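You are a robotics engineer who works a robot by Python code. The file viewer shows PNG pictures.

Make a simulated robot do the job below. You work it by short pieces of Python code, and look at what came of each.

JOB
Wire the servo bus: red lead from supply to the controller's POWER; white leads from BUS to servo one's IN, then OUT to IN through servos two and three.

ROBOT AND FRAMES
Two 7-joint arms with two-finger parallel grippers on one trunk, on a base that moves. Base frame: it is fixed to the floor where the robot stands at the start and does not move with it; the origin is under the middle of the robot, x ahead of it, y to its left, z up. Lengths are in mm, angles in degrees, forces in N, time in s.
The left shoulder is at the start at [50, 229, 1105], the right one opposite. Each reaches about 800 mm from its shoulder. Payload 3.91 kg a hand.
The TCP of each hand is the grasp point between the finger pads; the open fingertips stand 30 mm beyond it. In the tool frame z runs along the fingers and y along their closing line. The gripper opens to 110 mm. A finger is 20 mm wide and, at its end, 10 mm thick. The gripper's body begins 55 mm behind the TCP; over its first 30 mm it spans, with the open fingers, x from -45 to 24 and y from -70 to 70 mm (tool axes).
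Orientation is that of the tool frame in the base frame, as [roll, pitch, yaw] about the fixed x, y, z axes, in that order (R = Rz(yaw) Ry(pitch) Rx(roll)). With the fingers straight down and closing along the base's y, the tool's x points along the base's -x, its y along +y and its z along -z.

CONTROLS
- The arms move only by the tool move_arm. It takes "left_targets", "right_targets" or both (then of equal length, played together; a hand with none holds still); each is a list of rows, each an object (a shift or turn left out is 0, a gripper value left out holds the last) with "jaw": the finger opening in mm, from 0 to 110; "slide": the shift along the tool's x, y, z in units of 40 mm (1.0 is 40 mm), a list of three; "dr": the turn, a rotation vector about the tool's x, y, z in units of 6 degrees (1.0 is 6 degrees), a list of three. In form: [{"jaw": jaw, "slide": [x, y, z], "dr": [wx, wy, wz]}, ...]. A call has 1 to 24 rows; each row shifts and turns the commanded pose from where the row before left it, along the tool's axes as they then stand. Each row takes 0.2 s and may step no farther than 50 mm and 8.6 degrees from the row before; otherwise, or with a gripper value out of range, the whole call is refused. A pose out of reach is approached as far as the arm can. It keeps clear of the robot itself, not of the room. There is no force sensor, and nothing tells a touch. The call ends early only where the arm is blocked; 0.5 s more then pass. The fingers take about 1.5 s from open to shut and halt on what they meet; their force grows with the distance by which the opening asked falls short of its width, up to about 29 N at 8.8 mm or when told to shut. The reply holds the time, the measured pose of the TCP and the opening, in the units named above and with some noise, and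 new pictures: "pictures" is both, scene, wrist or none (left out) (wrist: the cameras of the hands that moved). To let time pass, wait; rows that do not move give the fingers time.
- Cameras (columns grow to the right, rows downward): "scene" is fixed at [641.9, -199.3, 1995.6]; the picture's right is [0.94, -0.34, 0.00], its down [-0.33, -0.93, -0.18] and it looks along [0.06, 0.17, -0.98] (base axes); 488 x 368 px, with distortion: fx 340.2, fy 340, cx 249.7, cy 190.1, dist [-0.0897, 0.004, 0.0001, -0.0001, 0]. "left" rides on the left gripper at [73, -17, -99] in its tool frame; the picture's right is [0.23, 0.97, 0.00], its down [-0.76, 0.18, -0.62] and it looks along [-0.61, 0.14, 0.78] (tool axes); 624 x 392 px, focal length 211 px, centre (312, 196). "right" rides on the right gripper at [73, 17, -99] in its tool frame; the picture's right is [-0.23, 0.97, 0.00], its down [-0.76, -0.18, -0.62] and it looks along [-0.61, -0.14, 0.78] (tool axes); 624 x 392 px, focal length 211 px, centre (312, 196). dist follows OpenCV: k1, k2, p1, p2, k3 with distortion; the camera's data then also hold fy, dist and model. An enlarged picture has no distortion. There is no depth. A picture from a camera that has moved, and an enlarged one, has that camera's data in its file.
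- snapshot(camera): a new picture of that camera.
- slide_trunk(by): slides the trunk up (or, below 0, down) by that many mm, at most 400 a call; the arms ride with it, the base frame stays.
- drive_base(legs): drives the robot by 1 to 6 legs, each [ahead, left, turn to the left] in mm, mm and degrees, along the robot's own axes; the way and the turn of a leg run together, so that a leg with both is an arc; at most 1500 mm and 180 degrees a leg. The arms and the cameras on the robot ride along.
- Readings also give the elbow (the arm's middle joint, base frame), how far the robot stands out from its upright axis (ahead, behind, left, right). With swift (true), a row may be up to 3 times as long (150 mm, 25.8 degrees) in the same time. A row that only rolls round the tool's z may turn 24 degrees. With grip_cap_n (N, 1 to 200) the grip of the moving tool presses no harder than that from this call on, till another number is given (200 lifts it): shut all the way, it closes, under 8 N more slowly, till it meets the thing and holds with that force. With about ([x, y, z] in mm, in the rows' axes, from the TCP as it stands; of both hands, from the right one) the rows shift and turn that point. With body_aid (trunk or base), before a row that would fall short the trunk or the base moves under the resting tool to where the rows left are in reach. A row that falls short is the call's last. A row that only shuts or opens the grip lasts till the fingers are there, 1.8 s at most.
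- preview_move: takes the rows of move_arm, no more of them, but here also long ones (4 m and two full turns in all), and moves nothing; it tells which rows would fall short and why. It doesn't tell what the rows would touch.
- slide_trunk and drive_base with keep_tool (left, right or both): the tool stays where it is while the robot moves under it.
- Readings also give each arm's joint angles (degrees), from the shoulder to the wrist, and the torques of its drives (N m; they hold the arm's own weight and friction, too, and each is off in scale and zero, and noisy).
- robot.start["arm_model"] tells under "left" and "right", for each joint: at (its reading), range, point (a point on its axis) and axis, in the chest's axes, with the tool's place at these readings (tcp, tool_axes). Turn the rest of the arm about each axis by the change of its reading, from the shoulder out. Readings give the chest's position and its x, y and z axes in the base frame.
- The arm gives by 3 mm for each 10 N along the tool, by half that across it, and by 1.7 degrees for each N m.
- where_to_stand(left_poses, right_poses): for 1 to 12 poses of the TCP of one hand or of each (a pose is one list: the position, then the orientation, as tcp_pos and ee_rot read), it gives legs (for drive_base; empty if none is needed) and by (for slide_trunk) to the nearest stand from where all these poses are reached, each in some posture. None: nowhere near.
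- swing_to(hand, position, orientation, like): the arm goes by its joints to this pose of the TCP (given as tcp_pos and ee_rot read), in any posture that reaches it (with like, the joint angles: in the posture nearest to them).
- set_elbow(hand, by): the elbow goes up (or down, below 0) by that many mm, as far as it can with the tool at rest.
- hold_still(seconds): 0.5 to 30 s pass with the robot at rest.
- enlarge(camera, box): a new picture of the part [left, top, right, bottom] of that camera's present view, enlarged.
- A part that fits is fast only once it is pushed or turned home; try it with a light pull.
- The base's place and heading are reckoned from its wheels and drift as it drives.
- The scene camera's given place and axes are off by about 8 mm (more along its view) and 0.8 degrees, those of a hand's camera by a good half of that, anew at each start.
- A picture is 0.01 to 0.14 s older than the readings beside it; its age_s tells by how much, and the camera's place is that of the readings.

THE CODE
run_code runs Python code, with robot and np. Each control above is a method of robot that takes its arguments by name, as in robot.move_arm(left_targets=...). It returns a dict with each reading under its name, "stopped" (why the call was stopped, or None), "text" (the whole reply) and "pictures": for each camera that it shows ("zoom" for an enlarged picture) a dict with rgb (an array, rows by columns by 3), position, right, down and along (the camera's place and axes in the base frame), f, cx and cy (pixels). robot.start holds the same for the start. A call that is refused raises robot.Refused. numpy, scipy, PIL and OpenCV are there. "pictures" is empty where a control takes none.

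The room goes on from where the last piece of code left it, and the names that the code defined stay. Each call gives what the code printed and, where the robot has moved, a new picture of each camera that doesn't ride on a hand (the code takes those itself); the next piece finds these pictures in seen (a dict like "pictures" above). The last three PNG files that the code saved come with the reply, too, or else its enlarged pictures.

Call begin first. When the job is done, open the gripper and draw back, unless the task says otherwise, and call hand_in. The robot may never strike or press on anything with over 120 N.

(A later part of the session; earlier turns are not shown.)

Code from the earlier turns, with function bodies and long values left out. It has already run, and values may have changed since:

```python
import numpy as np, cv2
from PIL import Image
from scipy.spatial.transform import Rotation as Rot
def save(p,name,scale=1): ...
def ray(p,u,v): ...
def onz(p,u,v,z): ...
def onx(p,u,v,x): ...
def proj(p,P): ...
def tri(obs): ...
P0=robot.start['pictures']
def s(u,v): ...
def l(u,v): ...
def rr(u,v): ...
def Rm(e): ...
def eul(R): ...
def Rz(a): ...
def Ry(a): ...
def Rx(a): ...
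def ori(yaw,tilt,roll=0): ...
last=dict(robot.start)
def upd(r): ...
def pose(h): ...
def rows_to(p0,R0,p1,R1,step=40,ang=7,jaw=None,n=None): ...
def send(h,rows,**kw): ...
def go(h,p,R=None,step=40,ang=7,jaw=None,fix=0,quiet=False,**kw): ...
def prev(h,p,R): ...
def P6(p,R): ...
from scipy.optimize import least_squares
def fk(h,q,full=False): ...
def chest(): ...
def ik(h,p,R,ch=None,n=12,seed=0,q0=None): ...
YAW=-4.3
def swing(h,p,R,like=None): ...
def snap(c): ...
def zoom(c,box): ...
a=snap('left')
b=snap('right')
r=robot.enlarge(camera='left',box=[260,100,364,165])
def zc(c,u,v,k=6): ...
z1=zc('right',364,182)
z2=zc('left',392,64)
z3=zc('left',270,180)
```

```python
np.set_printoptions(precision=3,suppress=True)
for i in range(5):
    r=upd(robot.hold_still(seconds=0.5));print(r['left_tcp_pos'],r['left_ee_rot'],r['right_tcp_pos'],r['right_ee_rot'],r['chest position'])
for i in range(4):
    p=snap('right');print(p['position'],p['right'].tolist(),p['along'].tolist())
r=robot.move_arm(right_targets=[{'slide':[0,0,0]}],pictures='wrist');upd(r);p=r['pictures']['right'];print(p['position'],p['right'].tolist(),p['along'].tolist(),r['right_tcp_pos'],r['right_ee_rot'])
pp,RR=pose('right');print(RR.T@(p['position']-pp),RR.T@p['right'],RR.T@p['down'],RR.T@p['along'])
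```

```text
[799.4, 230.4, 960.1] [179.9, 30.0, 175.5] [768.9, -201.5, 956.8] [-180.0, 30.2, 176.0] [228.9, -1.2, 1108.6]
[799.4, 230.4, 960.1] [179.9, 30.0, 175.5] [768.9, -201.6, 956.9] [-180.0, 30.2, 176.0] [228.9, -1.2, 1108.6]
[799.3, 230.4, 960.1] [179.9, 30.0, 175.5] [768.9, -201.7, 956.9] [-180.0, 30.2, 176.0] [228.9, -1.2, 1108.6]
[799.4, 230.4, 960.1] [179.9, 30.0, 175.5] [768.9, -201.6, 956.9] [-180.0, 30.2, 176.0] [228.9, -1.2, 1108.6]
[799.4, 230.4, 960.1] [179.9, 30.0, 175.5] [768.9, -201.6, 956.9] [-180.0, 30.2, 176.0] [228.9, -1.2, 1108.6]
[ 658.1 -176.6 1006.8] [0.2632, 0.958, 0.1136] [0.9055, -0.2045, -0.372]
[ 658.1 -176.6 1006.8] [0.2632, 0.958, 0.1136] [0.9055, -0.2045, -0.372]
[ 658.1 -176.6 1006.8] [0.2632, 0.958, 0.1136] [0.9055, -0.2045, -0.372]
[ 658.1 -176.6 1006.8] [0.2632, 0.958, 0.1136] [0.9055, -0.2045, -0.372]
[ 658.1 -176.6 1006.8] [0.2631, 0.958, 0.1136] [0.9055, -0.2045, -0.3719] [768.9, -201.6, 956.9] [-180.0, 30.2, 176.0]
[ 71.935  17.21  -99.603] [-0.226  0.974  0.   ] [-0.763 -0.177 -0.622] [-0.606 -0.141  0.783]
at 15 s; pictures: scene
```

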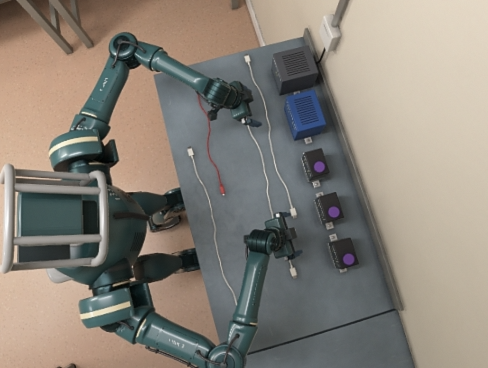

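```python
np.set_printoptions(precision=2,suppress=True)
h2=lambda p,u,v:(p,(u+.5)/2-.5,(v+.5)/2-.5)
print(tri([h2(a,218,293),h2(b,1037,300)]),tri([h2(a,138,278),h2(b,958,313)]))
P3=tri([h2(a,218,293),h2(b,1037,300)])[0]
NX=Rz(YAW)[:,0];NY=Rz(YAW)[:,1]
def onpl(p,u,v,P,n):
    o,d=ray(p,u,v);return o+d*((np.array(P)-o)@n)/(d@n)
SK={}
for n,o in dict(s3i=h2(b,1037,300),s3o=h2(b,958,313),s1i=h2(b,757,348),s1o=h2(b,690,359),s2i=h2(b,516,390),pw=h2(a,559,358),sup=h2(a,768,399),bus=h2(a,462,341)).items():
    SK[n]=onpl(*o,P3,NX);print(n,SK[n])
SK['s2o']=SK['s2i']-36*NY
for h,p in (('left',a),('right',b)):
    pp,RR=pose(h);p=snap(h);print(RR.T@(p['position']-pp),(RR.T@p['right']).round(4).tolist(),(RR.T@p['along']).round(4).tolist())
    p=P0[h];pp=np.array(robot.start[h+'_tcp_pos']);RR=Rm(robot.start[h+'_ee_rot']);print(RR.T@(p['position']-pp),(RR.T@p['right']).round(4).tolist(),(RR.T@p['along']).round(4).tolist())
```

```text
(array([912.51,   4.85, 896.52]), [array([-0.2,  1.5]), array([-0.2, -1.4])]) (array([909.74, -35.08, 895.91]), [array([-0.1,  1.1]), array([-0.1, -1. ])])
s3i [912.46   4.25 898.36]
s3o [909.47 -35.57 897.37]
s1i [ 901.11 -146.76  895.88]
s1o [ 898.07 -187.09  894.89]
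s2i [ 889.5  -301.14  893.83]
pw [926.95 196.92 895.34]
sup [937.55 337.92 896.69]
bus [922.52 138.1  896.11]
[ 73.52 -17.07 -99.29] [0.2272, 0.9738, 0.0001] [-0.6069, 0.1415, 0.7821]
[ 71.83 -15.2  -98.43] [0.2271, 0.9738, 0.0012] [-0.6073, 0.1407, 0.7819]
[ 71.93  17.21 -99.6 ] [-0.2262, 0.974, 0.0002] [-0.606, -0.1408, 0.783]
[ 73.2   16.37 -99.07] [-0.2293, 0.9734, 0.0006] [-0.6068, -0.1435, 0.7818]
at 15 s; pictures: none, as the robot has not moved
```

```python
def projN(p,P):
    d=np.asarray(P,float)-np.array(p['position'])
    z=d@p['along'];return np.stack([p['cx']+p['f']*(d@p['right'])/z,p['cy']+p['f']*(d@p['down'])/z],-1)
def rect(p,C,eu,ev,w,h,k=10):
    us=(np.arange(int(w*k))-(int(w*k)-1)/2)/k;vs=(np.arange(int(h*k))-(int(h*k)-1)/2)/k
    G=np.array(C)+us[None,:,None]*np.array(eu)+vs[:,None,None]*np.array(ev)
    uv=projN(p,G).astype(np.float32)
    return cv2.remap(np.asarray(p['rgb']).astype(np.uint8),uv[...,0],uv[...,1],cv2.INTER_CUBIC)
EZ=np.array([0,0,1.])
ims=[]
for h,n in (('left','pw'),('left','sup'),('left','s3i'),('right','s1i'),('right','s1o'),('right','s3i')):
    p=snap(h);u,v=proj(p,SK[n]);z=zc(h,u,v)
    ims.append(rect(z,SK[n],-NY,-EZ,40,30))
Image.fromarray(np.vstack([np.hstack(ims[:3]),np.hstack(ims[3:])])).save('a.png')
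```

```text
at 15 s; pictures: a.png
```

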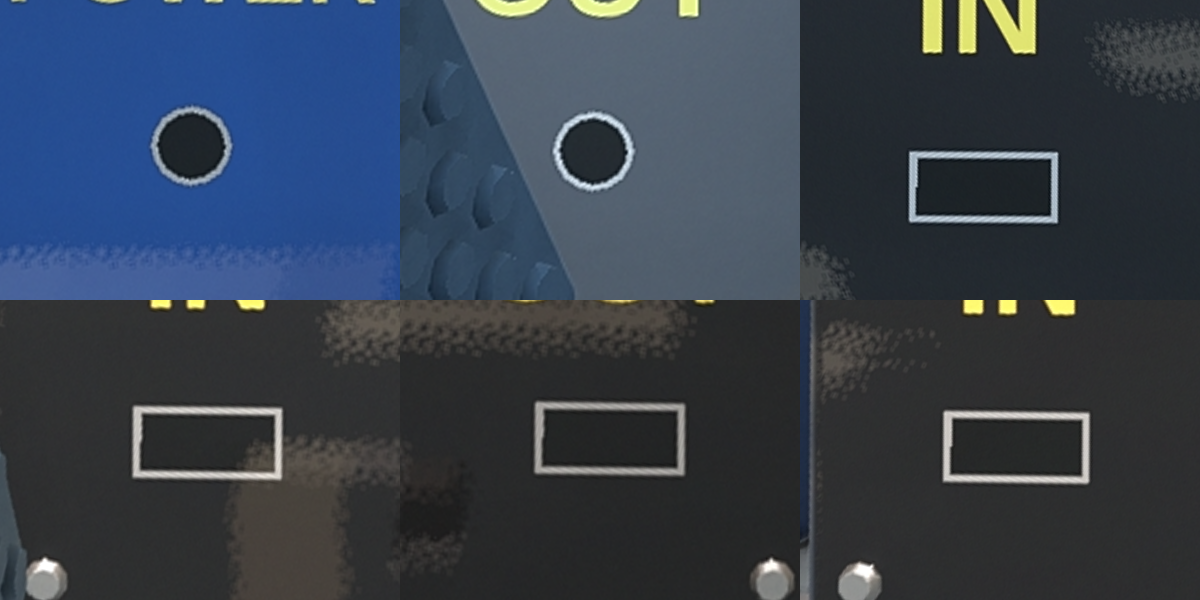

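```python
def templ(kind,k=10):
    W,H=(180,100) if kind=='r' else (110,110)
    y,x=np.mgrid[:H,:W];x=(x-(W-1)/2)/k;y=(y-(H-1)/2)/k
    if kind=='r': d=np.maximum(abs(x)-7.05,abs(y)-3.2)
    else: d=np.hypot(x,y)-3.68
    return np.exp(-(d/0.4)**2).astype(np.float32)
def kind(n): return 'c' if n in('pw','sup') else 'r'
def detect(z,n,C=None,w=36,hh=24):
    C=SK[n] if C is None else C
    im=rect(z,C,-NY,-EZ,w,hh);g=im.min(2).astype(np.float32)
    g=g-cv2.GaussianBlur(g,(0,0),12);g=np.maximum(g,0)
    T=templ(kind(n));m=cv2.matchTemplate(g,T,cv2.TM_CCOEFF_NORMED)
    j,i=np.unravel_index(m.argmax(),m.shape)
    if not(0<i<m.shape[1]-1 and 0<j<m.shape[0]-1): return None,0,im
    di=.5*(m[j,i-1]-m[j,i+1])/(m[j,i-1]-2*m[j,i]+m[j,i+1]);dj=.5*(m[j-1,i]-m[j+1,i])/(m[j-1,i]-2*m[j,i]+m[j+1,i])
    du=(i+di-(m.shape[1]-1)/2)/10;dv=(j+dj-(m.shape[0]-1)/2)/10
    return C-NY*du-EZ*dv,m.max(),im
OBS=[]
def observe(h,names=None):
    upd(robot.hold_still(seconds=0.5))
    p=snap(h);out=[]
    for n in (names or SK):
        if (SK[n]-p['position'])@p['along']<30: continue
        u,v=proj(p,SK[n])
        if not(15<u<610 and 12<v<250): continue
        if np.linalg.norm(SK[n]-p['position'])>400: continue
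        z=zc(h,u,v);Q,sc,im=detect(z,n)
        out.append((n,round(float(sc),2)))
        if sc>0.7:
            uv=projN(z,Q);xy=(uv-[z['cx'],z['cy']])/z['f']
            OBS.append(dict(h=h,n=n,xy=xy,cam=(np.array(z['position']),np.array([z['right'],z['down'],z['along']]).T),tcp=pose(h),sc=sc,t=last['t']))
    print(h,out)
observe('left');observe('right')
go('right',[720,-330,1000],ori(YAW,30));observe('right')
for p,R_ in [([820,260,930],ori(YAW,30)),([830,170,930],ori(YAW,30)),([790,100,960],ori(YAW-25,20)),([800,20,940],ori(YAW-10,35)),([780,200,1000],ori(YAW,35,20)),([790,300,980],ori(YAW+20,10)),([780,300,980],ori(YAW-20,30,-20)),([740,260,1080],ori(YAW,30))]:
    go('left',p,R_);observe('left')
```

```text
left [('s3i', 0.94), ('s3o', 0.94), ('pw', 0.91), ('sup', 0.89), ('bus', 0.56)]
right [('s3i', 0.93), ('s3o', 0.94), ('s1i', 0.96), ('s1o', 0.95), ('s2i', 0.9), ('s2o', 0.12)]
right at [ 720.6 -326.  1001.7] err [0.6 4.  1.7] rot err [-0.33  0.22  0.  ] w 109.9
right [('s1i', 0.95), ('s1o', 0.96), ('s2i', 0.95), ('s2o', 0.93)]
left at [818.1 260.3 930.6] err [-1.9  0.3  0.6] rot err [0.1  0.19 0.35] w 109.7
left [('s3i', 0.93), ('pw', 0.91), ('sup', 0.91), ('bus', 0.14)]
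left at [830.3 170.  931.4] err [0.3 0.  1.4] rot err [-0.07  0.21  0.05] w 109.7
left [('s3i', 0.94), ('s3o', 0.94), ('pw', 0.91), ('sup', 0.39), ('bus', 0.94)]
left at [790.3 100.7 960. ] err [0.3 0.7 0. ] rot err [-0.24 -0.44 -0.  ] w 109.7
left [('s3i', 0.92), ('s3o', 0.95), ('s1i', 0.0), ('pw', 0.56), ('sup', 0.88), ('bus', 0.92)]
left at [799.4  18.5 939.1] err [-0.6 -1.5 -0.9] rot err [ 0.15  0.27 -0.44] w 109.7
left [('s3i', 0.94), ('s3o', 0.94), ('s1i', 0.1), ('s1o', 0.94), ('pw', 0.91), ('bus', 0.16)]
left at [ 782.1  200.9 1000.6] err [2.1 0.9 0.6] rot err [ 0.01 -0.09  0.29] w 109.7
left [('s3i', 0.94), ('s3o', 0.94), ('pw', 0.9), ('sup', 0.9), ('bus', 0.57)]
left at [790.6 300.3 977.6] err [ 0.6  0.3 -2.4] rot err [-0.15  0.17 -0.02] w 109.7
left [('pw', 0.22), ('sup', 0.92), ('bus', 0.93)]
left at [775.3 299.3 981.9] err [-4.7 -0.7  1.9] rot err [0.02 0.12 0.53] w 109.7
left [('pw', 0.9), ('sup', 0.88), ('bus', 0.94)]
left at [ 742.2  261.5 1081.4] err [2.2 1.5 1.4] rot err [-0.18 -0.09 -0.2 ] w 109.7
left [('pw', 0.91), ('sup', 0.9), ('bus', 0.94)]
at 34 s; pictures: scene, 128_zoom.png, 129_zoom.png, 130_zoom.png
```

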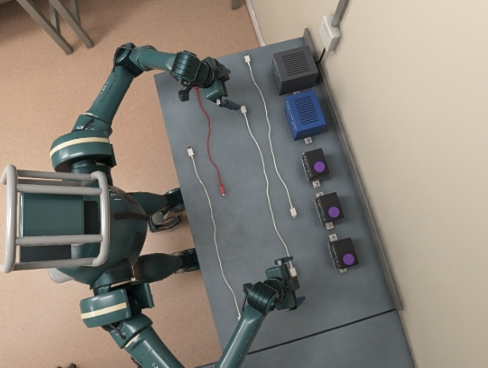

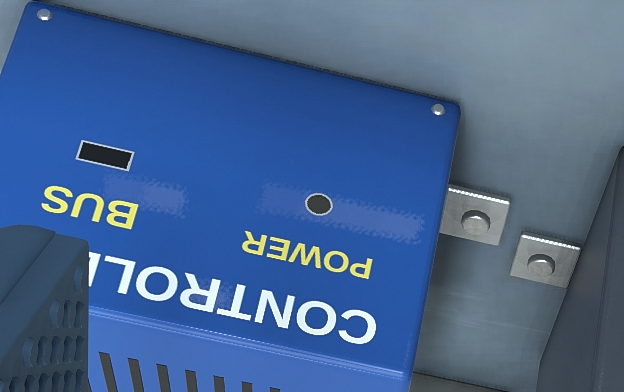

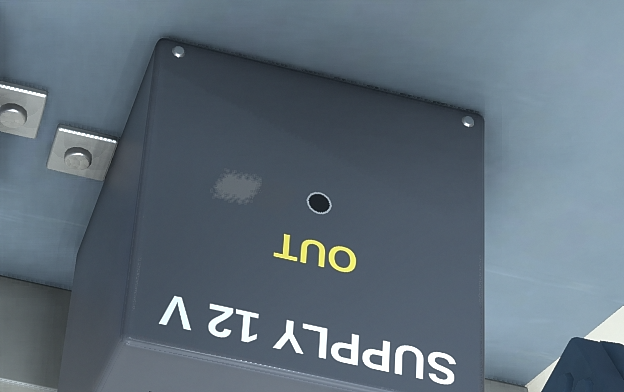

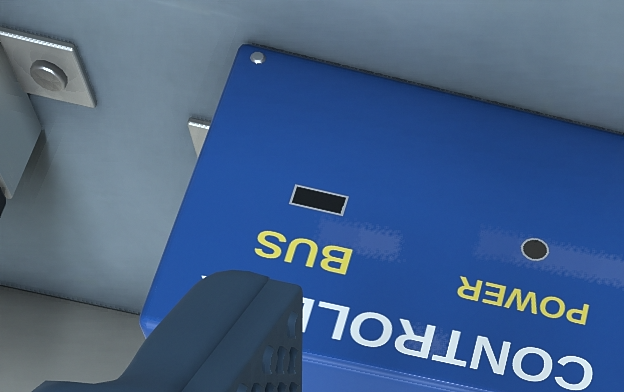

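```python
for p,R_ in [([780,-320,930],ori(YAW,30)),([790,-170,930],ori(YAW,30)),([770,-120,960],ori(YAW+25,20)),([800,-30,940],ori(YAW+15,35)),([760,-200,1000],ori(YAW,35,-20)),([750,-250,980],ori(YAW-20,10)),([740,-300,980],ori(YAW+20,30,20)),([700,-260,1080],ori(YAW,30))]:
    go('right',p,R_);observe('right')
names=list(SK)
def ba(mode):
    def unpack(x): return {'left':x[0:6],'right':x[6:12]},{n:x[12+3*i:15+3*i] for i,n in enumerate(names)}
    def f(x):
        c,P=unpack(x);out=[]
        for o in OBS:
            if mode=='cam': t,R_=o['cam']
            else:
                pp,RR=o['tcp'];t=pp+RR@NOM[o['h']][0];R_=RR@NOM[o['h']][1]
            d=c[o['h']];t=t+R_@d[:3];R_=R_@Rot.from_rotvec(np.radians(d[3:])).as_matrix()
            q=R_.T@(P[o['n']]-t);out+=list((q[:2]/q[2]-o['xy'])*q[2])
        return np.r_[out,x[:12]*np.array([.03]*3+[.3]*3+[.03]*3+[.3]*3)]
    x0=np.r_[np.zeros(12),np.concatenate([SK[n] for n in names])]
    s_=least_squares(f,x0,loss='soft_l1');c,P=unpack(s_.x)
    res=s_.fun[:-12].reshape(-1,2)
    print(mode,'rms',np.sqrt((res**2).mean()),'max',abs(res).max(),c)
    for n in names: print(n,P[n],Rz(-YAW)@P[n])
    return c,P,res
NOM={}
for h in('left','right'):
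    oo=[o for o in OBS if o['h']==h]
    ts=np.array([o['tcp'][1].T@(o['cam'][0]-o['tcp'][0]) for o in oo]);Rs=Rot.from_matrix([o['tcp'][1].T@o['cam'][1] for o in oo])
    NOM[h]=(ts.mean(0),Rs.mean().as_matrix());print(h,ts.mean(0),ts.std(0),np.degrees((Rs*Rs.mean().inv()).as_rotvec()).std(0))
c1,P1,res1=ba('cam');c2,P2,res2=ba('tcp')
```

```text
right at [ 783.  -322.5  931.9] err [ 3.  -2.5  1.9] rot err [ 0.08 -0.11 -0.05] w 109.9
right [('s1i', 0.95), ('s1o', 0.95), ('s2i', 0.92), ('s2o', 0.91)]
right at [ 790.1 -169.9  929.8] err [ 0.1  0.1 -0.2] rot err [ 0.08 -0.11 -0.15] w 109.9
right [('s3i', 0.94), ('s3o', 0.81), ('s1i', 0.94), ('s1o', 0.93), ('s2i', 0.38), ('s2o', 0.16)]
right at [ 767.8 -118.8  959.9] err [-2.2  1.2 -0.1] rot err [-0.28  0.21  0.23] w 109.9
right [('s3i', 0.96), ('s3o', 0.96), ('s1i', 0.93), ('s1o', 0.67), ('s2i', 0.84), ('s2o', 0.0)]
right at [798.3 -30.8 943.5] err [-1.7 -0.8  3.5] rot err [ 0.18 -0.07 -0.39] w 109.9
right [('s3i', 0.96), ('s3o', 0.94), ('s1i', 0.68), ('s1o', 0.91), ('s2i', 0.83), ('pw', 0.88), ('bus', 0.13)]
right at [ 761.7 -201.2 1000.8] err [ 1.7 -1.2  0.8] rot err [-0.09 -0.2   0.35] w 109.9
right [('s3i', 0.94), ('s3o', 0.95), ('s1i', 0.18), ('s1o', 0.94), ('s2i', 0.9), ('s2o', 0.88)]
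right at [ 750.5 -250.6  977.3] err [ 0.5 -0.6 -2.7] rot err [-0.06  0.35  0.17] w 109.9
right [('s1i', 0.92), ('s1o', 0.0), ('s2i', 0.82), ('s2o', 0.79)]
right at [ 742.4 -300.5  980.5] err [ 2.4 -0.5  0.5] rot err [ 0.02 -0.27 -0.33] w 109.9
right [('s1i', 0.96), ('s1o', 0.96), ('s2i', 0.94), ('s2o', 0.91)]
right at [ 699.  -259.2 1080.1] err [-1.   0.8  0.1] rot err [-0.09 -0.09  0.25] w 109.9
right [('s1o', 0.96), ('s2i', 0.94), ('s2o', 0.94)]
left [ 72.33 -15.98 -98.94] [0.96 1.   0.64] [0.09 0.13 0.08]
right [ 73.58  16.4  -99.15] [0.9  1.14 1.  ] [0.06 0.14 0.06]
cam rms 0.6891892576047861 max 1.716881533248045 {'left': array([-4.3 ,  3.53, -3.04,  0.15, -0.64, -0.06]), 'right': array([ 0.87,  2.36, -4.07, -0.47,  0.29, -0.52])}
s3i [907.2    3.22 902.8 ] [904.41  71.23 902.8 ]
s3o [903.63 -36.73 902.94] [903.84  31.13 902.94]
s1i [ 893.32 -147.17  903.64] [901.84 -79.77 903.64]
s1o [ 891.4  -186.51  903.32] [ 902.87 -119.15  903.32]
s2i [ 881.36 -296.15  903.7 ] [ 901.08 -229.23  903.7 ]
pw [923.82 192.49 903.06] [906.79 261.21 903.06]
sup [938.93 333.3  901.28] [911.3  402.76 901.28]
bus [921.47 131.83 901.39] [908.99 200.55 901.39]
s2o [ 877.61 -335.95  903.94] [ 900.33 -269.2   903.94]
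tcp rms 0.6045160101804409 max 2.250142836038128 {'left': array([-3.1 ,  2.77, -2.29,  0.52, -0.46, -0.09]), 'right': array([ 2.71,  0.85, -3.53, -0.14,  0.17, -0.45])}
s3i [907.23   5.06 900.33] [904.3   73.06 900.33]
s3o [904.32 -34.77 900.18] [904.39  33.13 900.18]
s1i [ 895.76 -144.53  899.25] [904.08 -76.96 899.25]
s1o [ 891.23 -185.07  900.31] [ 902.6  -117.72  900.31]
s2i [ 880.25 -294.36  900.92] [ 899.85 -227.54  900.92]
pw [922.81 194.17 900.44] [905.66 262.81 900.44]
sup [934.51 333.41 900.42] [906.88 402.54 900.42]
bus [917.37 134.99 900.88] [904.67 203.4  900.88]
s2o [ 877.11 -334.22  901.08] [ 899.7  -267.52  901.08]
at 48 s; pictures: scene, 193_zoom.png, 194_zoom.png, 195_zoom.png
```

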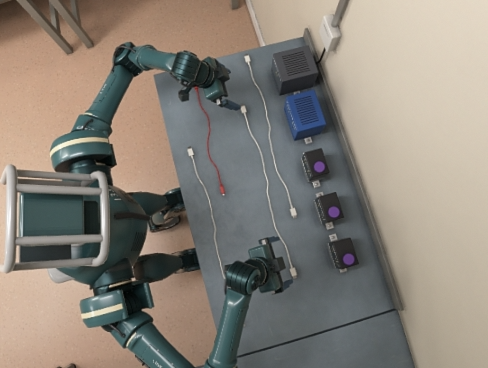

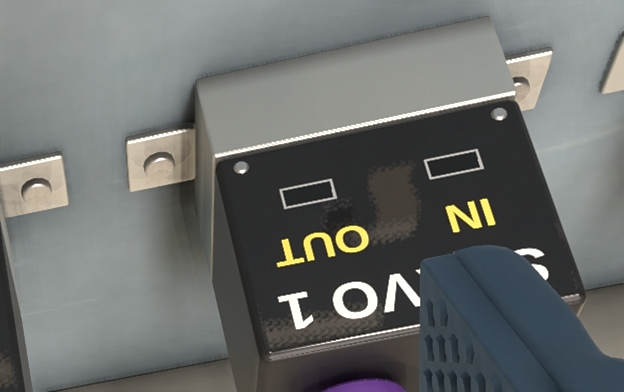

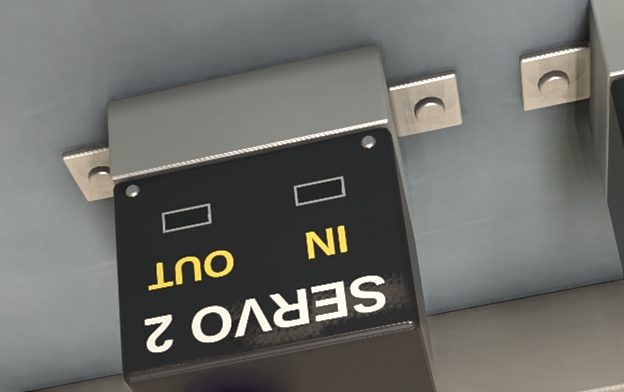

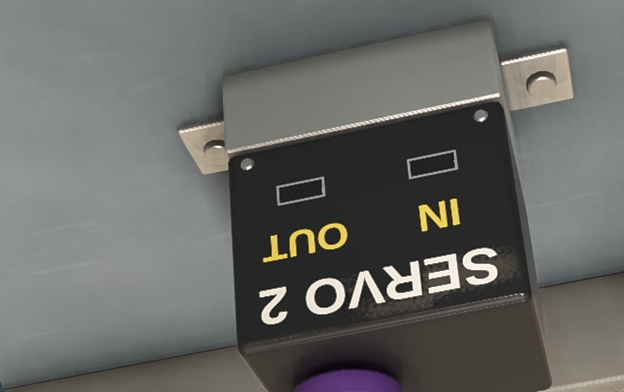

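```python
NOM={'left':(np.array([73.,-17,-99]),NOM['left'][1]),'right':(np.array([73.,17,-99]),NOM['right'][1])}
def fuse(h,cam,tcp):
    # tool pose from the mean of both readings
    Rc=cam[1]@NOM[h][1].T;pc=cam[0]-Rc@NOM[h][0]
    return (pc+tcp[0])/2,Rot.from_matrix([Rc,tcp[1]]).mean().as_matrix()
views=sorted({(o['h'],o['t']) for o in OBS})
def ba2():
    nv=len(views)
    for o in OBS: o['f']=fuse(o['h'],o['cam'],o['tcp']);o['v']=views.index((o['h'],o['t']))
    def unpack(x): return {'left':x[0:6],'right':x[6:12]},{n:x[12+3*i:15+3*i] for i,n in enumerate(names)},x[39:39+6*nv].reshape(nv,6)
    def f(x):
        c,P,V=unpack(x);out=[]
        RV=Rot.from_rotvec(np.radians(V[:,3:])).as_matrix();RC={h:NOM[h][1]@Rot.from_rotvec(np.radians(c[h][3:])).as_matrix() for h in c}
        for o in OBS:
            pp,RR=o['f'];pp=pp+V[o['v'],:3];RR=RV[o['v']]@RR;h=o['h']
            t=pp+RR@(NOM[h][0]+c[h][:3]);q=(RR@RC[h]).T@(P[o['n']]-t);out+=list((q[:2]/q[2]-o['xy'])/0.0003)
        return np.r_[out,x[:12]/np.array([3]*3+[.4]*3+[3]*3+[.4]*3),(V/np.array([.5]*3+[.07]*3)).ravel(),[(P[n][2]-P['s3i'][2])/.1 for n in names]]
    x0=np.r_[np.zeros(12),np.concatenate([P2[n] for n in names]),np.zeros(6*nv)]
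    s_=least_squares(f,x0,loss='soft_l1',f_scale=2);c,P,V=unpack(s_.x)
    res=s_.fun[:2*len(OBS)]
    print('rms',np.sqrt((res**2).mean()),abs(res).max(),c,V.std(0))
    print('sd',np.sqrt(np.diag(np.linalg.inv(s_.jac.T@s_.jac)))[:18])
    for n in names: print(n,P[n],Rz(-YAW)@P[n])
    return c,P
c3,P3=ba2()
CAM={h:(NOM[h][0]+c3[h][:3],NOM[h][1]@Rot.from_rotvec(np.radians(c3[h][3:])).as_matrix()) for h in c3}
print(CAM)
```

```text
rms 0.1249737410916926 0.30871318836019535 {'left': array([ 0.03, -2.22, -3.17,  0.1 , -0.55, -0.08]), 'right': array([ 0.67,  1.88, -3.22, -0.08,  0.33, -0.4 ])} [0.36 0.34 0.46 0.03 0.02 0.02]
sd [0.74 0.6  0.69 0.1  0.08 0.05 0.7  0.61 0.69 0.09 0.08 0.05 0.66 0.63
 0.65 0.66 0.62 0.65]
s3i [907.09   4.76 900.63] [904.18  72.75 900.63]
s3o [903.83 -35.17 900.61] [903.92  32.7  900.61]
s1i [ 894.31 -144.89  900.61] [902.65 -77.43 900.61]
s1o [ 890.9  -184.76  900.61] [ 902.25 -117.45  900.61]
s2i [ 881.41 -294.34  900.65] [ 901.   -227.42  900.65]
pw [923.29 194.29 900.65] [906.12 262.97 900.65]
sup [935.4  334.   900.59] [907.72 403.2  900.59]
bus [918.14 134.4  900.66] [905.48 202.86 900.66]
s2o [ 878.   -334.15  900.65] [ 900.59 -267.38  900.65]
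{'left': (array([  73.03,  -19.22, -102.17]), array([[ 0.22, -0.76, -0.61],
       [ 0.97,  0.18,  0.13],
       [ 0.01, -0.62,  0.78]])), 'right': (array([  73.67,   18.88, -102.22]), array([[-0.22, -0.76, -0.61],
       [ 0.98, -0.17, -0.14],
       [-0.  , -0.62,  0.78]]))}
at 48 s; pictures: none, as the robot has not moved
```

```python
SK={n:P3[n].copy() for n in names};YAW=-4.91;NX=Rz(YAW)[:,0];NY=Rz(YAW)[:,1]
def cal(p,h):
    p=dict(p);pp,RR=fuse(h,(np.array(p['position']),np.array([p['right'],p['down'],p['along']]).T),pose(h))
    p['tool']=(pp,RR);p['h']=h;p['position']=pp+RR@CAM[h][0];M=RR@CAM[h][1];p['right'],p['down'],p['along']=M.T;return p
def settle(t=0.5): return upd(robot.hold_still(seconds=t))
def csnap(h): return cal(snap(h),h)
def look(h,P,k=6):
    p=csnap(h);u,v=projN(p,P);return cal(zc(h,u,v,k),h)
def tpose(h): return csnap(h)['tool']
def grid(im,k,step=5,major=2):
    im=np.ascontiguousarray(im).copy();H,W=im.shape[:2];ov=im.copy()
    for i in range(-60,61):
        x=int(round((W-1)/2+i*step*k));y=int(round((H-1)/2+i*step*k));c=(255,0,0) if i==0 else (0,255,0)
        cv2.line(ov,(x,0),(x,H),c,1);cv2.line(ov,(0,y),(W,y),c,1)
    return cv2.addWeighted(im,.7,ov,.3,0)
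go('left',[790,200,960],ori(YAW,20));settle()
C=(SK['pw']+SK['bus'])/2
z=look('left',C-[0,0,20],3.5)
Image.fromarray(grid(rect(z,C,-NY,-EZ,150,130,8),8,5)).save('a.png')
zp1=look('left',[791,284,850]);save(zp1,'b.png',2)
```

```text
left at [790.4 201.7 957.1] err [ 0.4  1.7 -2.9] rot err [-0.01 -0.1   0.11] w 109.7
at 50 s; pictures: scene, a.png, b.png
```

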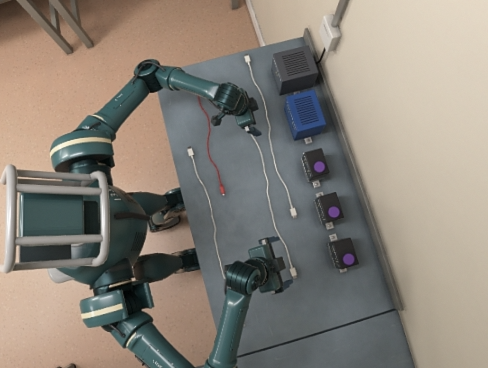

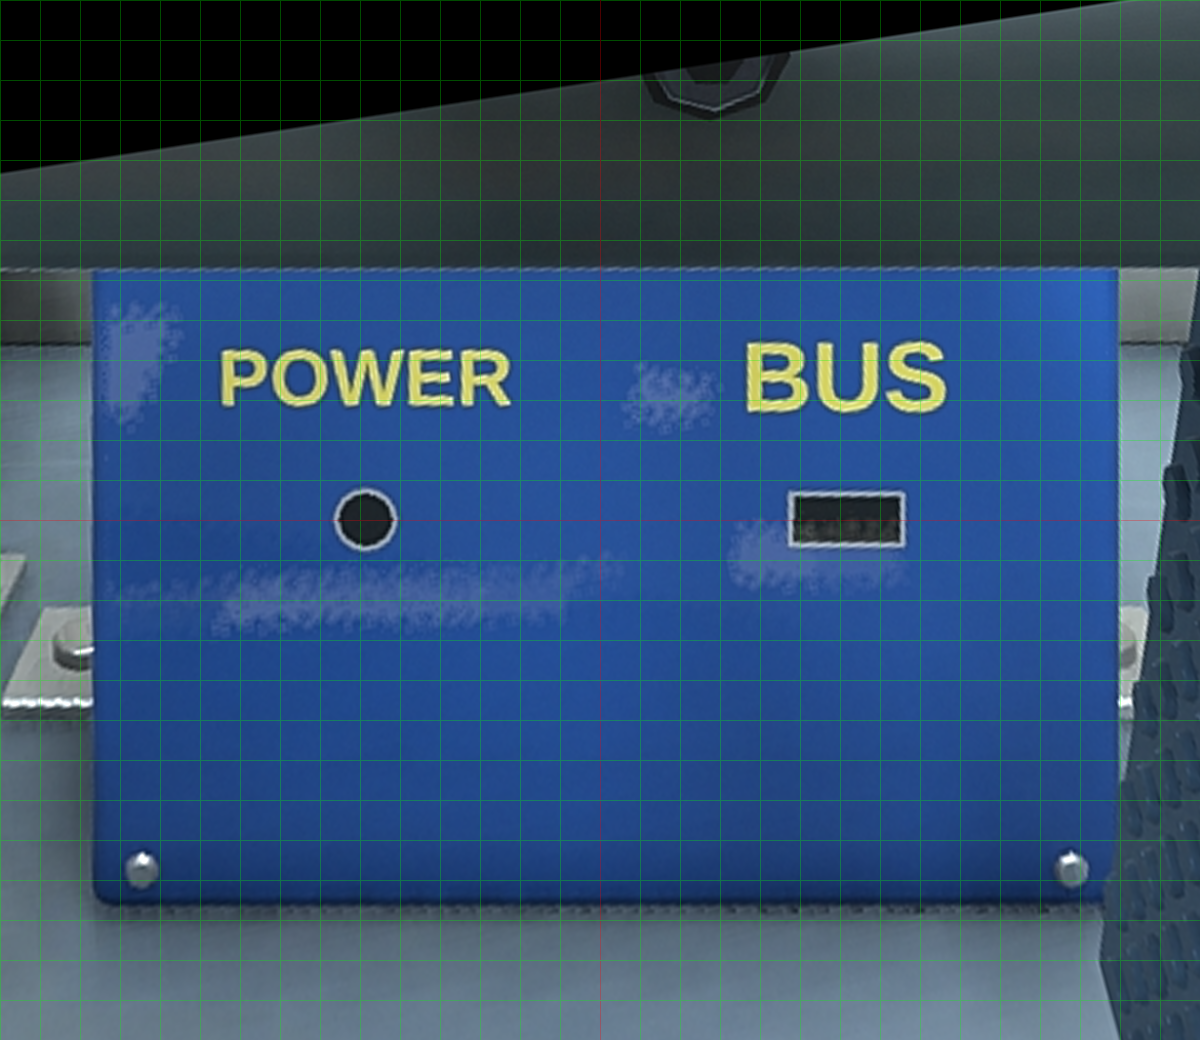

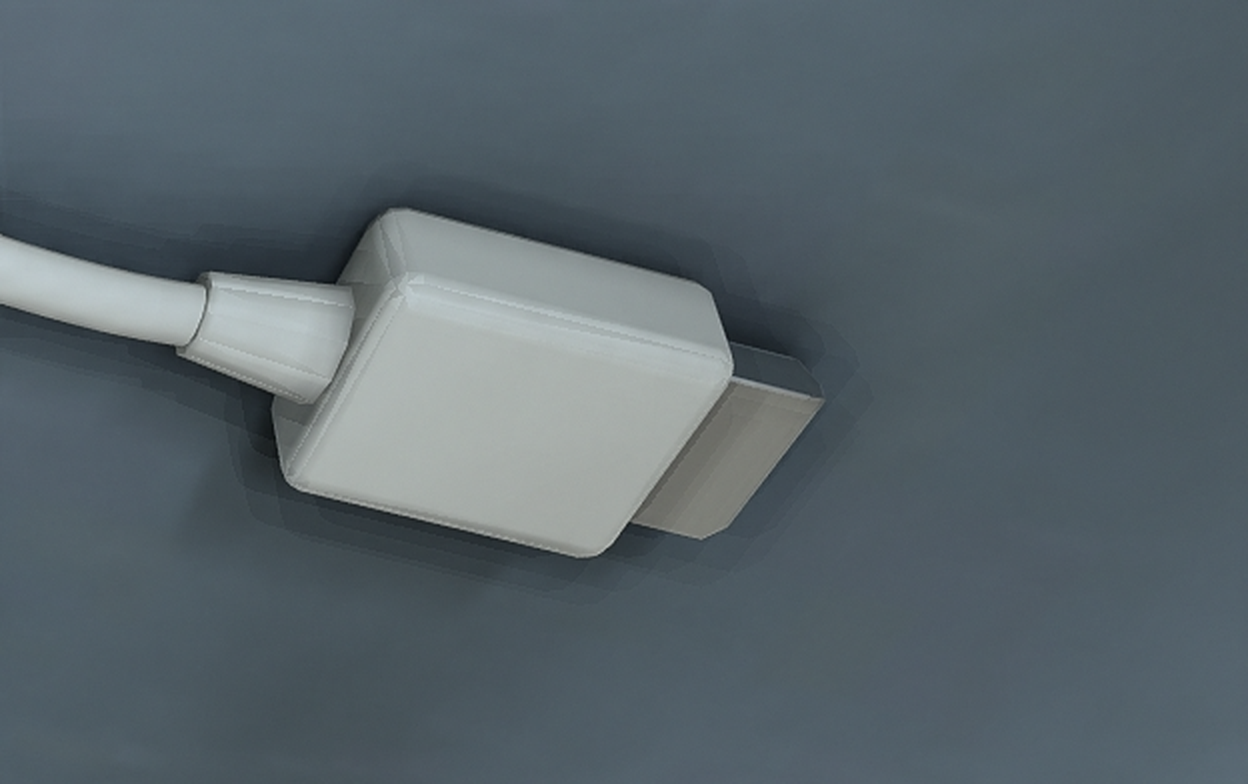

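```python
def sockets_seen(h,p=None,names_=None,maxd=400):
    p=p or csnap(h);out=[]
    for n in (names_ or SK):
        if (SK[n]-p['position'])@p['along']<30 or np.linalg.norm(SK[n]-p['position'])>maxd: continue
        u,v=projN(p,SK[n])
        if not(10<u<614 and 10<v<255): continue
        z=cal(zc(h,u,v),h);Q,sc,im=detect(z,n)
        if sc>0.78: out.append((n,(projN(z,Q)-[z['cx'],z['cy']])/z['f'],sc,Q))
    return p,out
def refine(h,names_=None,sp=1.0,sr=.1,verbose=True):
    p,ob=sockets_seen(h,None,names_)
    t0=p['position'];M0=np.array([p['right'],p['down'],p['along']]).T
    def f(x):
        M=Rot.from_rotvec(np.radians(x[3:])).as_matrix()@M0;out=[]
        for n,xy,sc,Q in ob:
            q=M.T@(SK[n]-t0-x[:3]);out+=list((q[:2]/q[2]-xy)/0.0002)
        return np.r_[out,x[:3]/sp,x[3:]/sr]
    s_=least_squares(f,np.zeros(6));x=s_.x
    M=Rot.from_rotvec(np.radians(x[3:])).as_matrix()@M0;t=t0+x[:3]
    if verbose: print('refine',[o[0] for o in ob],x,'res',abs(s_.fun[:-6]).max() if ob else None)
    RR=M@CAM[h][1].T
    return dict(position=t,right=M[:,0],down=M[:,1],along=M[:,2],tool=(t-RR@CAM[h][0],RR),nsock=len(ob))
def rlook(h,P,k=6,ref=None):
    ref=ref or refine(h);z=look(h,P,k);z.update(ref);return z
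PW=[789,282,857]
zp1=rlook('left',PW)
go('left',[800,390,960],ori(YAW-20,20));settle();zp2=rlook('left',PW)
go('left',[820,150,950],ori(YAW+15,10));settle();zp3=rlook('left',PW)
save(zp1,'a.png',2);save(zp2,'b.png',2);save(zp3,'c.png',2)
```

```text
refine ['s3i', 's3o', 'pw', 'bus'] [ 0.27  0.34 -0.21  0.05 -0.    0.05] res 0.35264493866565827
left at [801.6 343.8 962.4] err [  1.6 -46.2   2.4] rot err [ 0.1  -0.26  4.58] w 109.7
refine ['pw', 'sup'] [ 0.08  0.34 -0.1  -0.02  0.    0.03] res 0.08010931285003242
left at [818.2 153.7 947.8] err [-1.8  3.7 -2.2] rot err [0.03 0.41 0.33] w 109.7
refine ['s3i', 's3o', 'pw', 'bus'] [-0.18 -1.17 -0.23  0.09  0.    0.06] res 0.42423066619985333
at 57 s; pictures: scene, a.png, b.png, c.png
```

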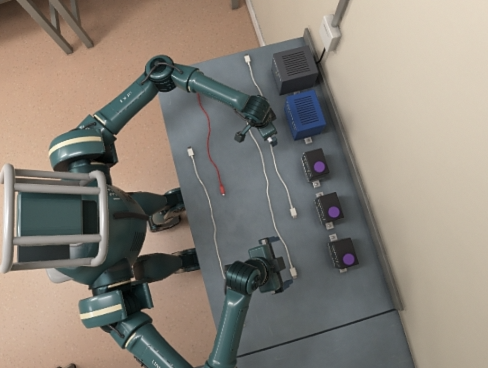

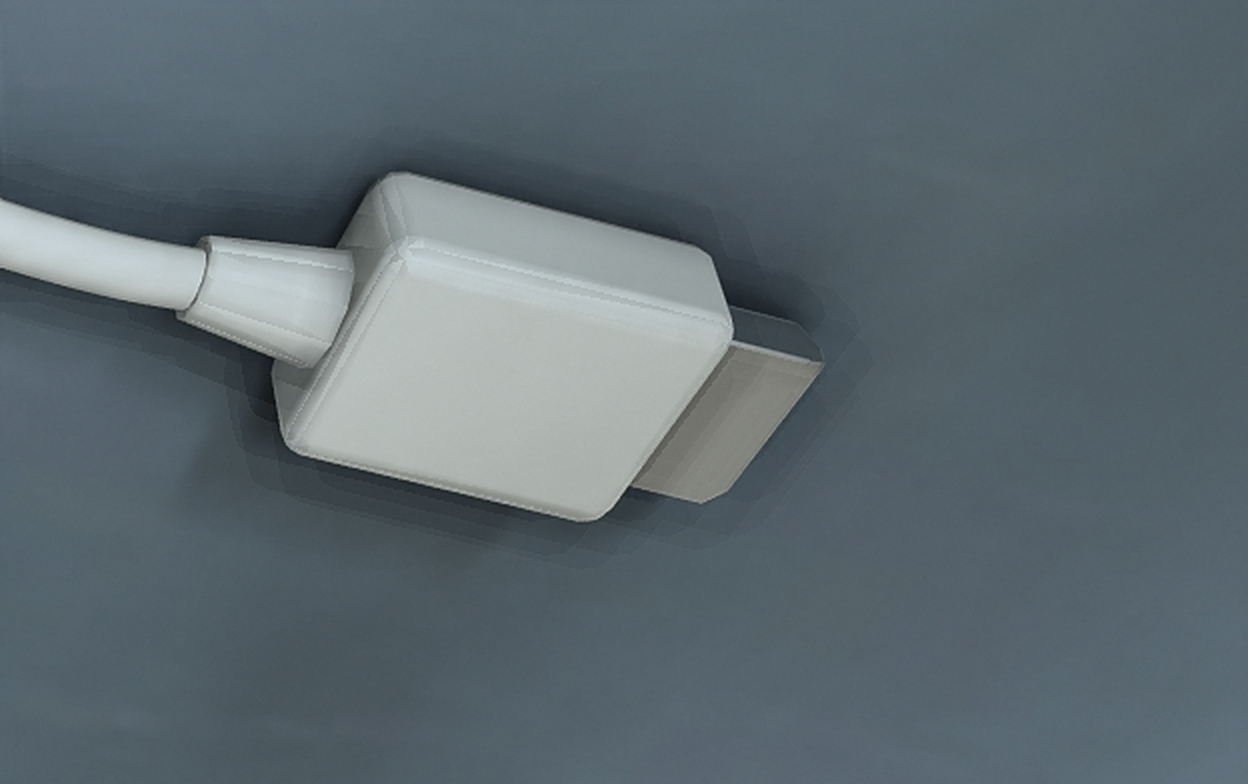

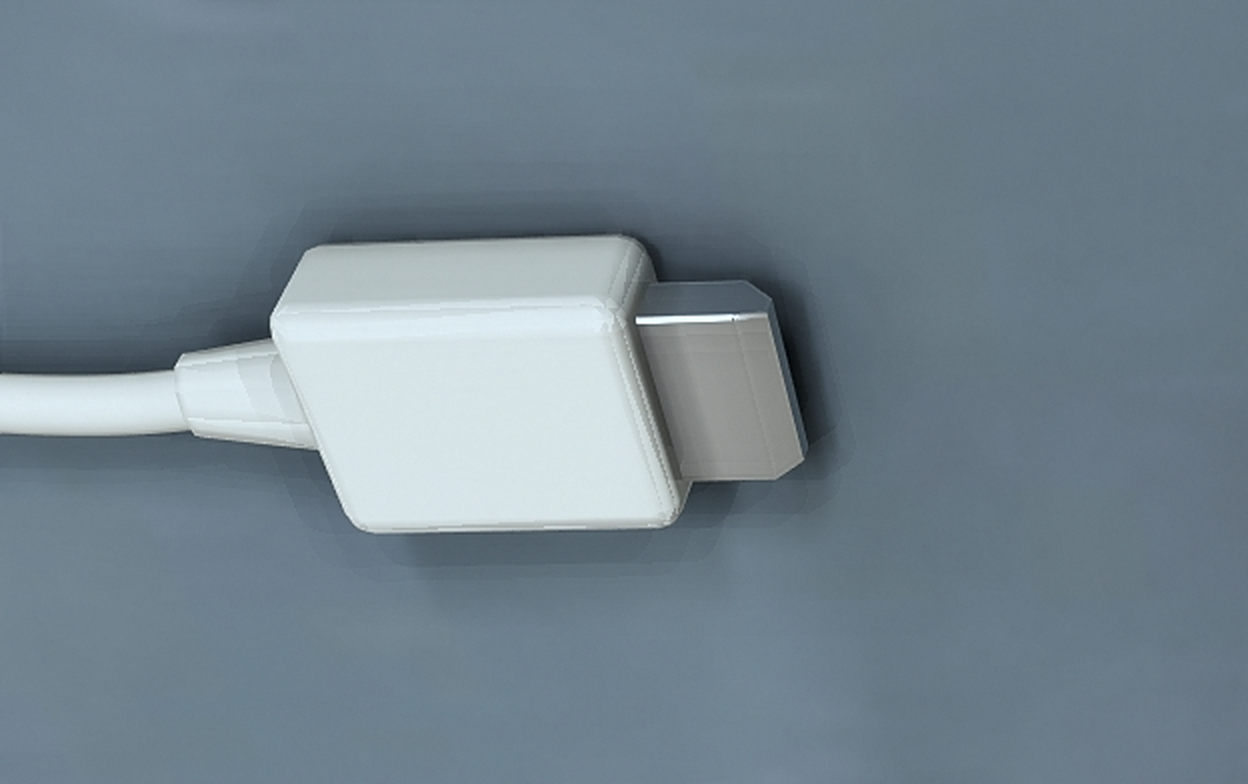

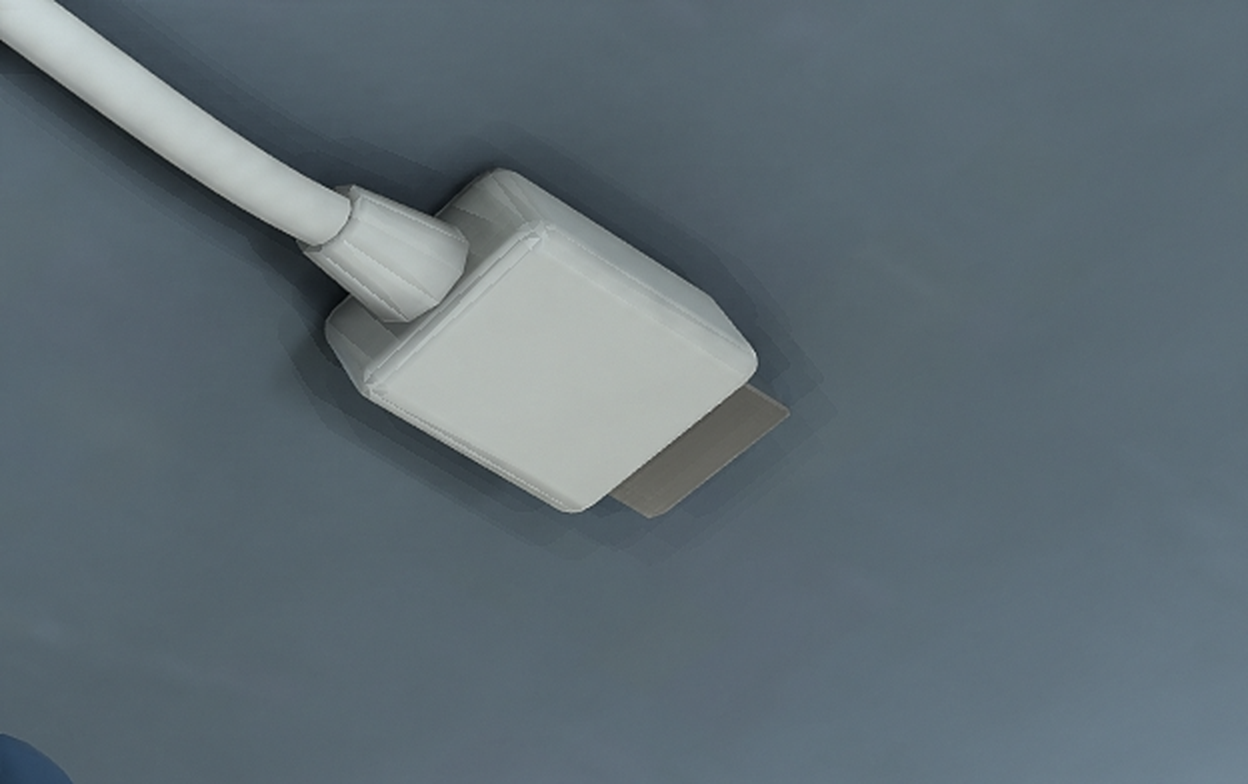

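```python
print(last['left_joint angles'])
_send=send
def send(h,rows,**kw):
    for i in range(0,len(rows),24):
        r=upd(robot.move_arm(**{h+'_targets':rows[i:i+24]},**kw))
        extra=[x for x in r['text'].split('\n') if not x.startswith(('t:','left_','right_','trunk tr','robot x','stands out','chest'))]
        if extra: print('NOTE',extra);r['short']=True;break
        if r.get('stopped'): break
    return r
pts=dict(cf=[(702,502),(775,479),(650,517)],en=[(823,364),(768,314),(789,411)],ef=[(729,490),(804,459),(662,514)],bn=[(799,322),(747,280)],cn=[(811,361),(735,318)],body_rn=[(405,250),(277,320),(537,233)],body_rf=[(290,443),(360,526),(369,386)])
T={}
for n,l_ in pts.items():
    T[n],e=tri([h2(p,*uv) for p,uv in zip((zp1,zp2,zp3),l_)]);print(n,T[n],e)
print(np.linalg.norm(T['cf']-T['cn']),np.linalg.norm(T['ef']-T['en']),np.linalg.norm(T['bn']-T['cn']),np.linalg.norm(T['body_rn']-T['body_rf']))
```

```text
[88.9, 33.6, -83.4, 78.4, -100.4, 90.7, -121.4]
cf [795.8  291.95 858.4 ] [array([-0.6, -0.4]), array([0.2, 0.1]), array([0.4, 0.4])]
en [784.75 294.76 856.8 ] [array([ 0. , -1.5]), array([-0.2, -0.4]), array([-0.3,  1.6])]
ef [795.53 294.07 856.87] [array([-1.4, -0.2]), array([0.7, 0.9]), array([ 1.4, -0.5])]
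bn [783.79 293.   854.04] [array([ 0.1, -0.3]), array([0. , 0.3])]
cn [783.96 292.97 858.46] [array([-0.1,  0.1]), array([-0. , -0.1])]
body_rn [780.05 261.06 860.34] [array([-0.8, -0.2]), array([0.8, 1.1]), array([ 1.1, -0.8])]
body_rf [795.1  259.86 860.64] [array([ 0.4, -0.6]), array([-0.2, -0.1]), array([-0.4,  0.6])]
11.882344884957343 10.800959415691876 4.418947150902762 15.091518992648606
at 57 s; pictures: none, as the robot has not moved
```

```python
from scipy.ndimage import map_coordinates,gaussian_filter
def sph(n=6):
    o=[]
    for a in np.linspace(0,np.pi/2,n):
        for b in np.linspace(0,np.pi/2,n): o.append([np.cos(a)*np.cos(b),np.cos(a)*np.sin(b),np.sin(a)])
    return np.unique(np.round(o,6),axis=0)
SP=sph(4)
def white_model(d):
    Lb,Wb,Hb,rb,Lt,Wt,Ht,ch,We,He=d
    body=np.array([np.array([-Lb/2,0,0])+np.array([sx,sy,sz])*(np.array([Lb/2-rb,Wb/2-rb,Hb/2-rb])+rb*q) for sx in(1,-1) for sy in(1,-1) for sz in(1,-1) for q in SP])
    tip=np.array([[x,sy*w/2,sz*hh/2] for x,w,hh in((-1,Wt,Ht),(Lt-ch,Wt,Ht),(Lt,We,He)) for sy in(1,-1) for sz in(1,-1)])
    an=np.linspace(0,2*np.pi,16,endpoint=False)
    cone=np.array([[x,r_*np.cos(a),r_*np.sin(a)] for x,r_ in((-Lb+1,4.3),(-Lb-30,3.)) for a in an])
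    return [(body,True),(tip,True),(cone,False)]
def samples(p,parts,t,R_,step=4,mask=None):
    uv=[projN(p,t+V@R_.T) for V,_ in parts]
    hl=[cv2.convexHull(u.astype(np.float32),returnPoints=False)[:,0] for u in uv]
    out=[];H,W=p['rgb'].shape[:2]
    for k,(V,use) in enumerate(parts):
        if not use: continue
        idx=hl[k];c=uv[k][idx].mean(0)
        for a,b in zip(idx,np.roll(idx,-1)):
            A,B=uv[k][a],uv[k][b];Ln=np.linalg.norm(B-A)
            if Ln<1.5: continue
            n=np.array([B[1]-A[1],A[0]-B[0]])/Ln
            if n@(A-c)<0:n=-n
            m=max(1,int(Ln/step))
            for s_ in (np.arange(m)+.5)/m:
                q=A+(B-A)*s_
                if not(8<q[0]<W-8 and 8<q[1]<H-8): continue
                if mask is not None and mask[int(q[1]),int(q[0])]: continue
                if any(j!=k and cv2.pointPolygonTest(uv[j][hl[j]].astype(np.float32),(float(q[0]),float(q[1])),True)>-3 for j in range(len(parts))): continue
                out.append((k,a,b,s_,q,n))
    return out
def edges(p,S_,rng):
    if 'sm' not in p: p['sm']=np.stack([gaussian_filter(p['rgb'][...,c].astype(float),.7) for c in range(3)])
    ts=np.arange(-rng,rng+.01,.25);out=[]
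    for smp in S_:
        q,n=smp[4],smp[5];tg=np.array([-n[1],n[0]]);pr=0
        for o in(-1,0,1):
            P_=q+o*tg+ts[:,None]*n;pr=pr+np.stack([map_coordinates(p['sm'][c],[P_[:,1],P_[:,0]],order=1,mode='nearest') for c in range(3)])/3
        g=np.linalg.norm(np.gradient(pr,.25,axis=1),axis=0);g=gaussian_filter(g,1.5)
        i=np.argmax(g*np.exp(-.5*(ts/(1.2*rng))**2))
        if g[i]>4 and 0<i<len(ts)-1:
            w=g[max(i-3,0):i+4]**2;out.append((smp,q+n*(ts[max(i-3,0):i+4]@w/w.sum())))
    return out
def fit(ps,model,d0,t0,R0,sd_d=None,sd_t=(5,5,5),sd_r=(5,5,5),rngs=(12,8,5,3,2),masks=None,tp=None,Rp=None,sig=.5):
    d0=np.array(d0,float);nd=len(d0) if sd_d is not None else 0
    x=np.zeros(6+nd)
    tp=t0 if tp is None else tp;Rp=R0 if Rp is None else Rp
    def un(x): return t0+R0@x[:3],R0@Rot.from_rotvec(np.radians(x[3:6])).as_matrix(),(d0+x[6:] if nd else d0)
    for rng in rngs:
        t,R_,d=un(x);parts=model(d)
        E=[edges(p,samples(p,parts,t,R_,mask=None if masks is None else masks[i]),rng) for i,p in enumerate(ps)]
        def f(x):
            t,R_,d=un(x);parts=model(d) if nd else parts0;out=[]
            for p,e in zip(ps,E):
                uv=[projN(p,t+V@R_.T) for V,_ in parts]
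                out+=[((uv[k][a]*(1-s_)+uv[k][b]*s_-m)@n)/sig for (k,a,b,s_,q,n),m in e]
            out=np.array(out);c=max(1.,rng/2);out=np.sign(out)*c*np.sqrt(np.log1p((out/c)**2))
            return np.r_[out,Rp.T@(t-tp)/np.array(sd_t),np.degrees(Rot.from_matrix(Rp.T@R_).as_rotvec())/np.array(sd_r),x[6:]/np.array(sd_d) if nd else []]
        parts0=parts
        s_=least_squares(f,x,max_nfev=30);x=s_.x
    t,R_,d=un(x);n=sum(len(e) for e in E)
    return t,R_,d,dict(n=n,rms=float(np.sqrt((s_.fun[:n]**2).mean())*sig),sd=np.sqrt(np.diag(np.linalg.inv(s_.jac.T@s_.jac))))
def overlay(p,parts,t,R_,name=None,k=2,extra=()):
    im=np.array(Image.fromarray(p['rgb'].astype(np.uint8)).resize((p['rgb'].shape[1]*k,p['rgb'].shape[0]*k),Image.LANCZOS))
    for V,use in parts:
        if not use: continue
        u=(projN(p,t+V@R_.T)+.5)*k-.5;hl=cv2.convexHull(u.astype(np.float32))
        cv2.polylines(im,[np.round(hl*16).astype(np.int32)],True,(0,255,0),1,cv2.LINE_AA,4)
    for P_ in extra:
        u=(projN(p,P_)+.5)*k-.5;cv2.polylines(im,[np.round(u*16).astype(np.int32)],True,(255,0,255),1,cv2.LINE_AA,4)
    if name: Image.fromarray(im).save(name)
    return im
DW=[24,17,10,1.3,10,12,4.5,2,10.6,1.4]
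t,R_,DW,info=fit([zp1,zp2,zp3],white_model,DW,np.array([789.3,284.3,856.2]),Rz(85.3),sd_d=[2,2,1,.5,2,.5,.3,.3,.5,.5])
print(t,eul(R_),DW,info)
for p,n in zip((zp1,zp2,zp3),'abc'): overlay(p,white_model(DW),t,R_,n+'.png')
W2A=(t,R_)
```

```text
[789.33 285.37 856.28] [ 0.28 -0.48 86.09] [26.02 16.95 10.92  1.88  8.42 12.15  4.37  1.62 11.28  2.44] {'n': 402, 'rms': 0.3610089807904272, 'sd': array([0.04, 0.02, 0.03, 0.24, 0.12, 0.06, 0.06, 0.04, 0.08, 0.08, 0.06,
       0.09, 0.18, 0.13, 0.11, 0.18])}
at 57 s; pictures: a.png, b.png, c.png
```

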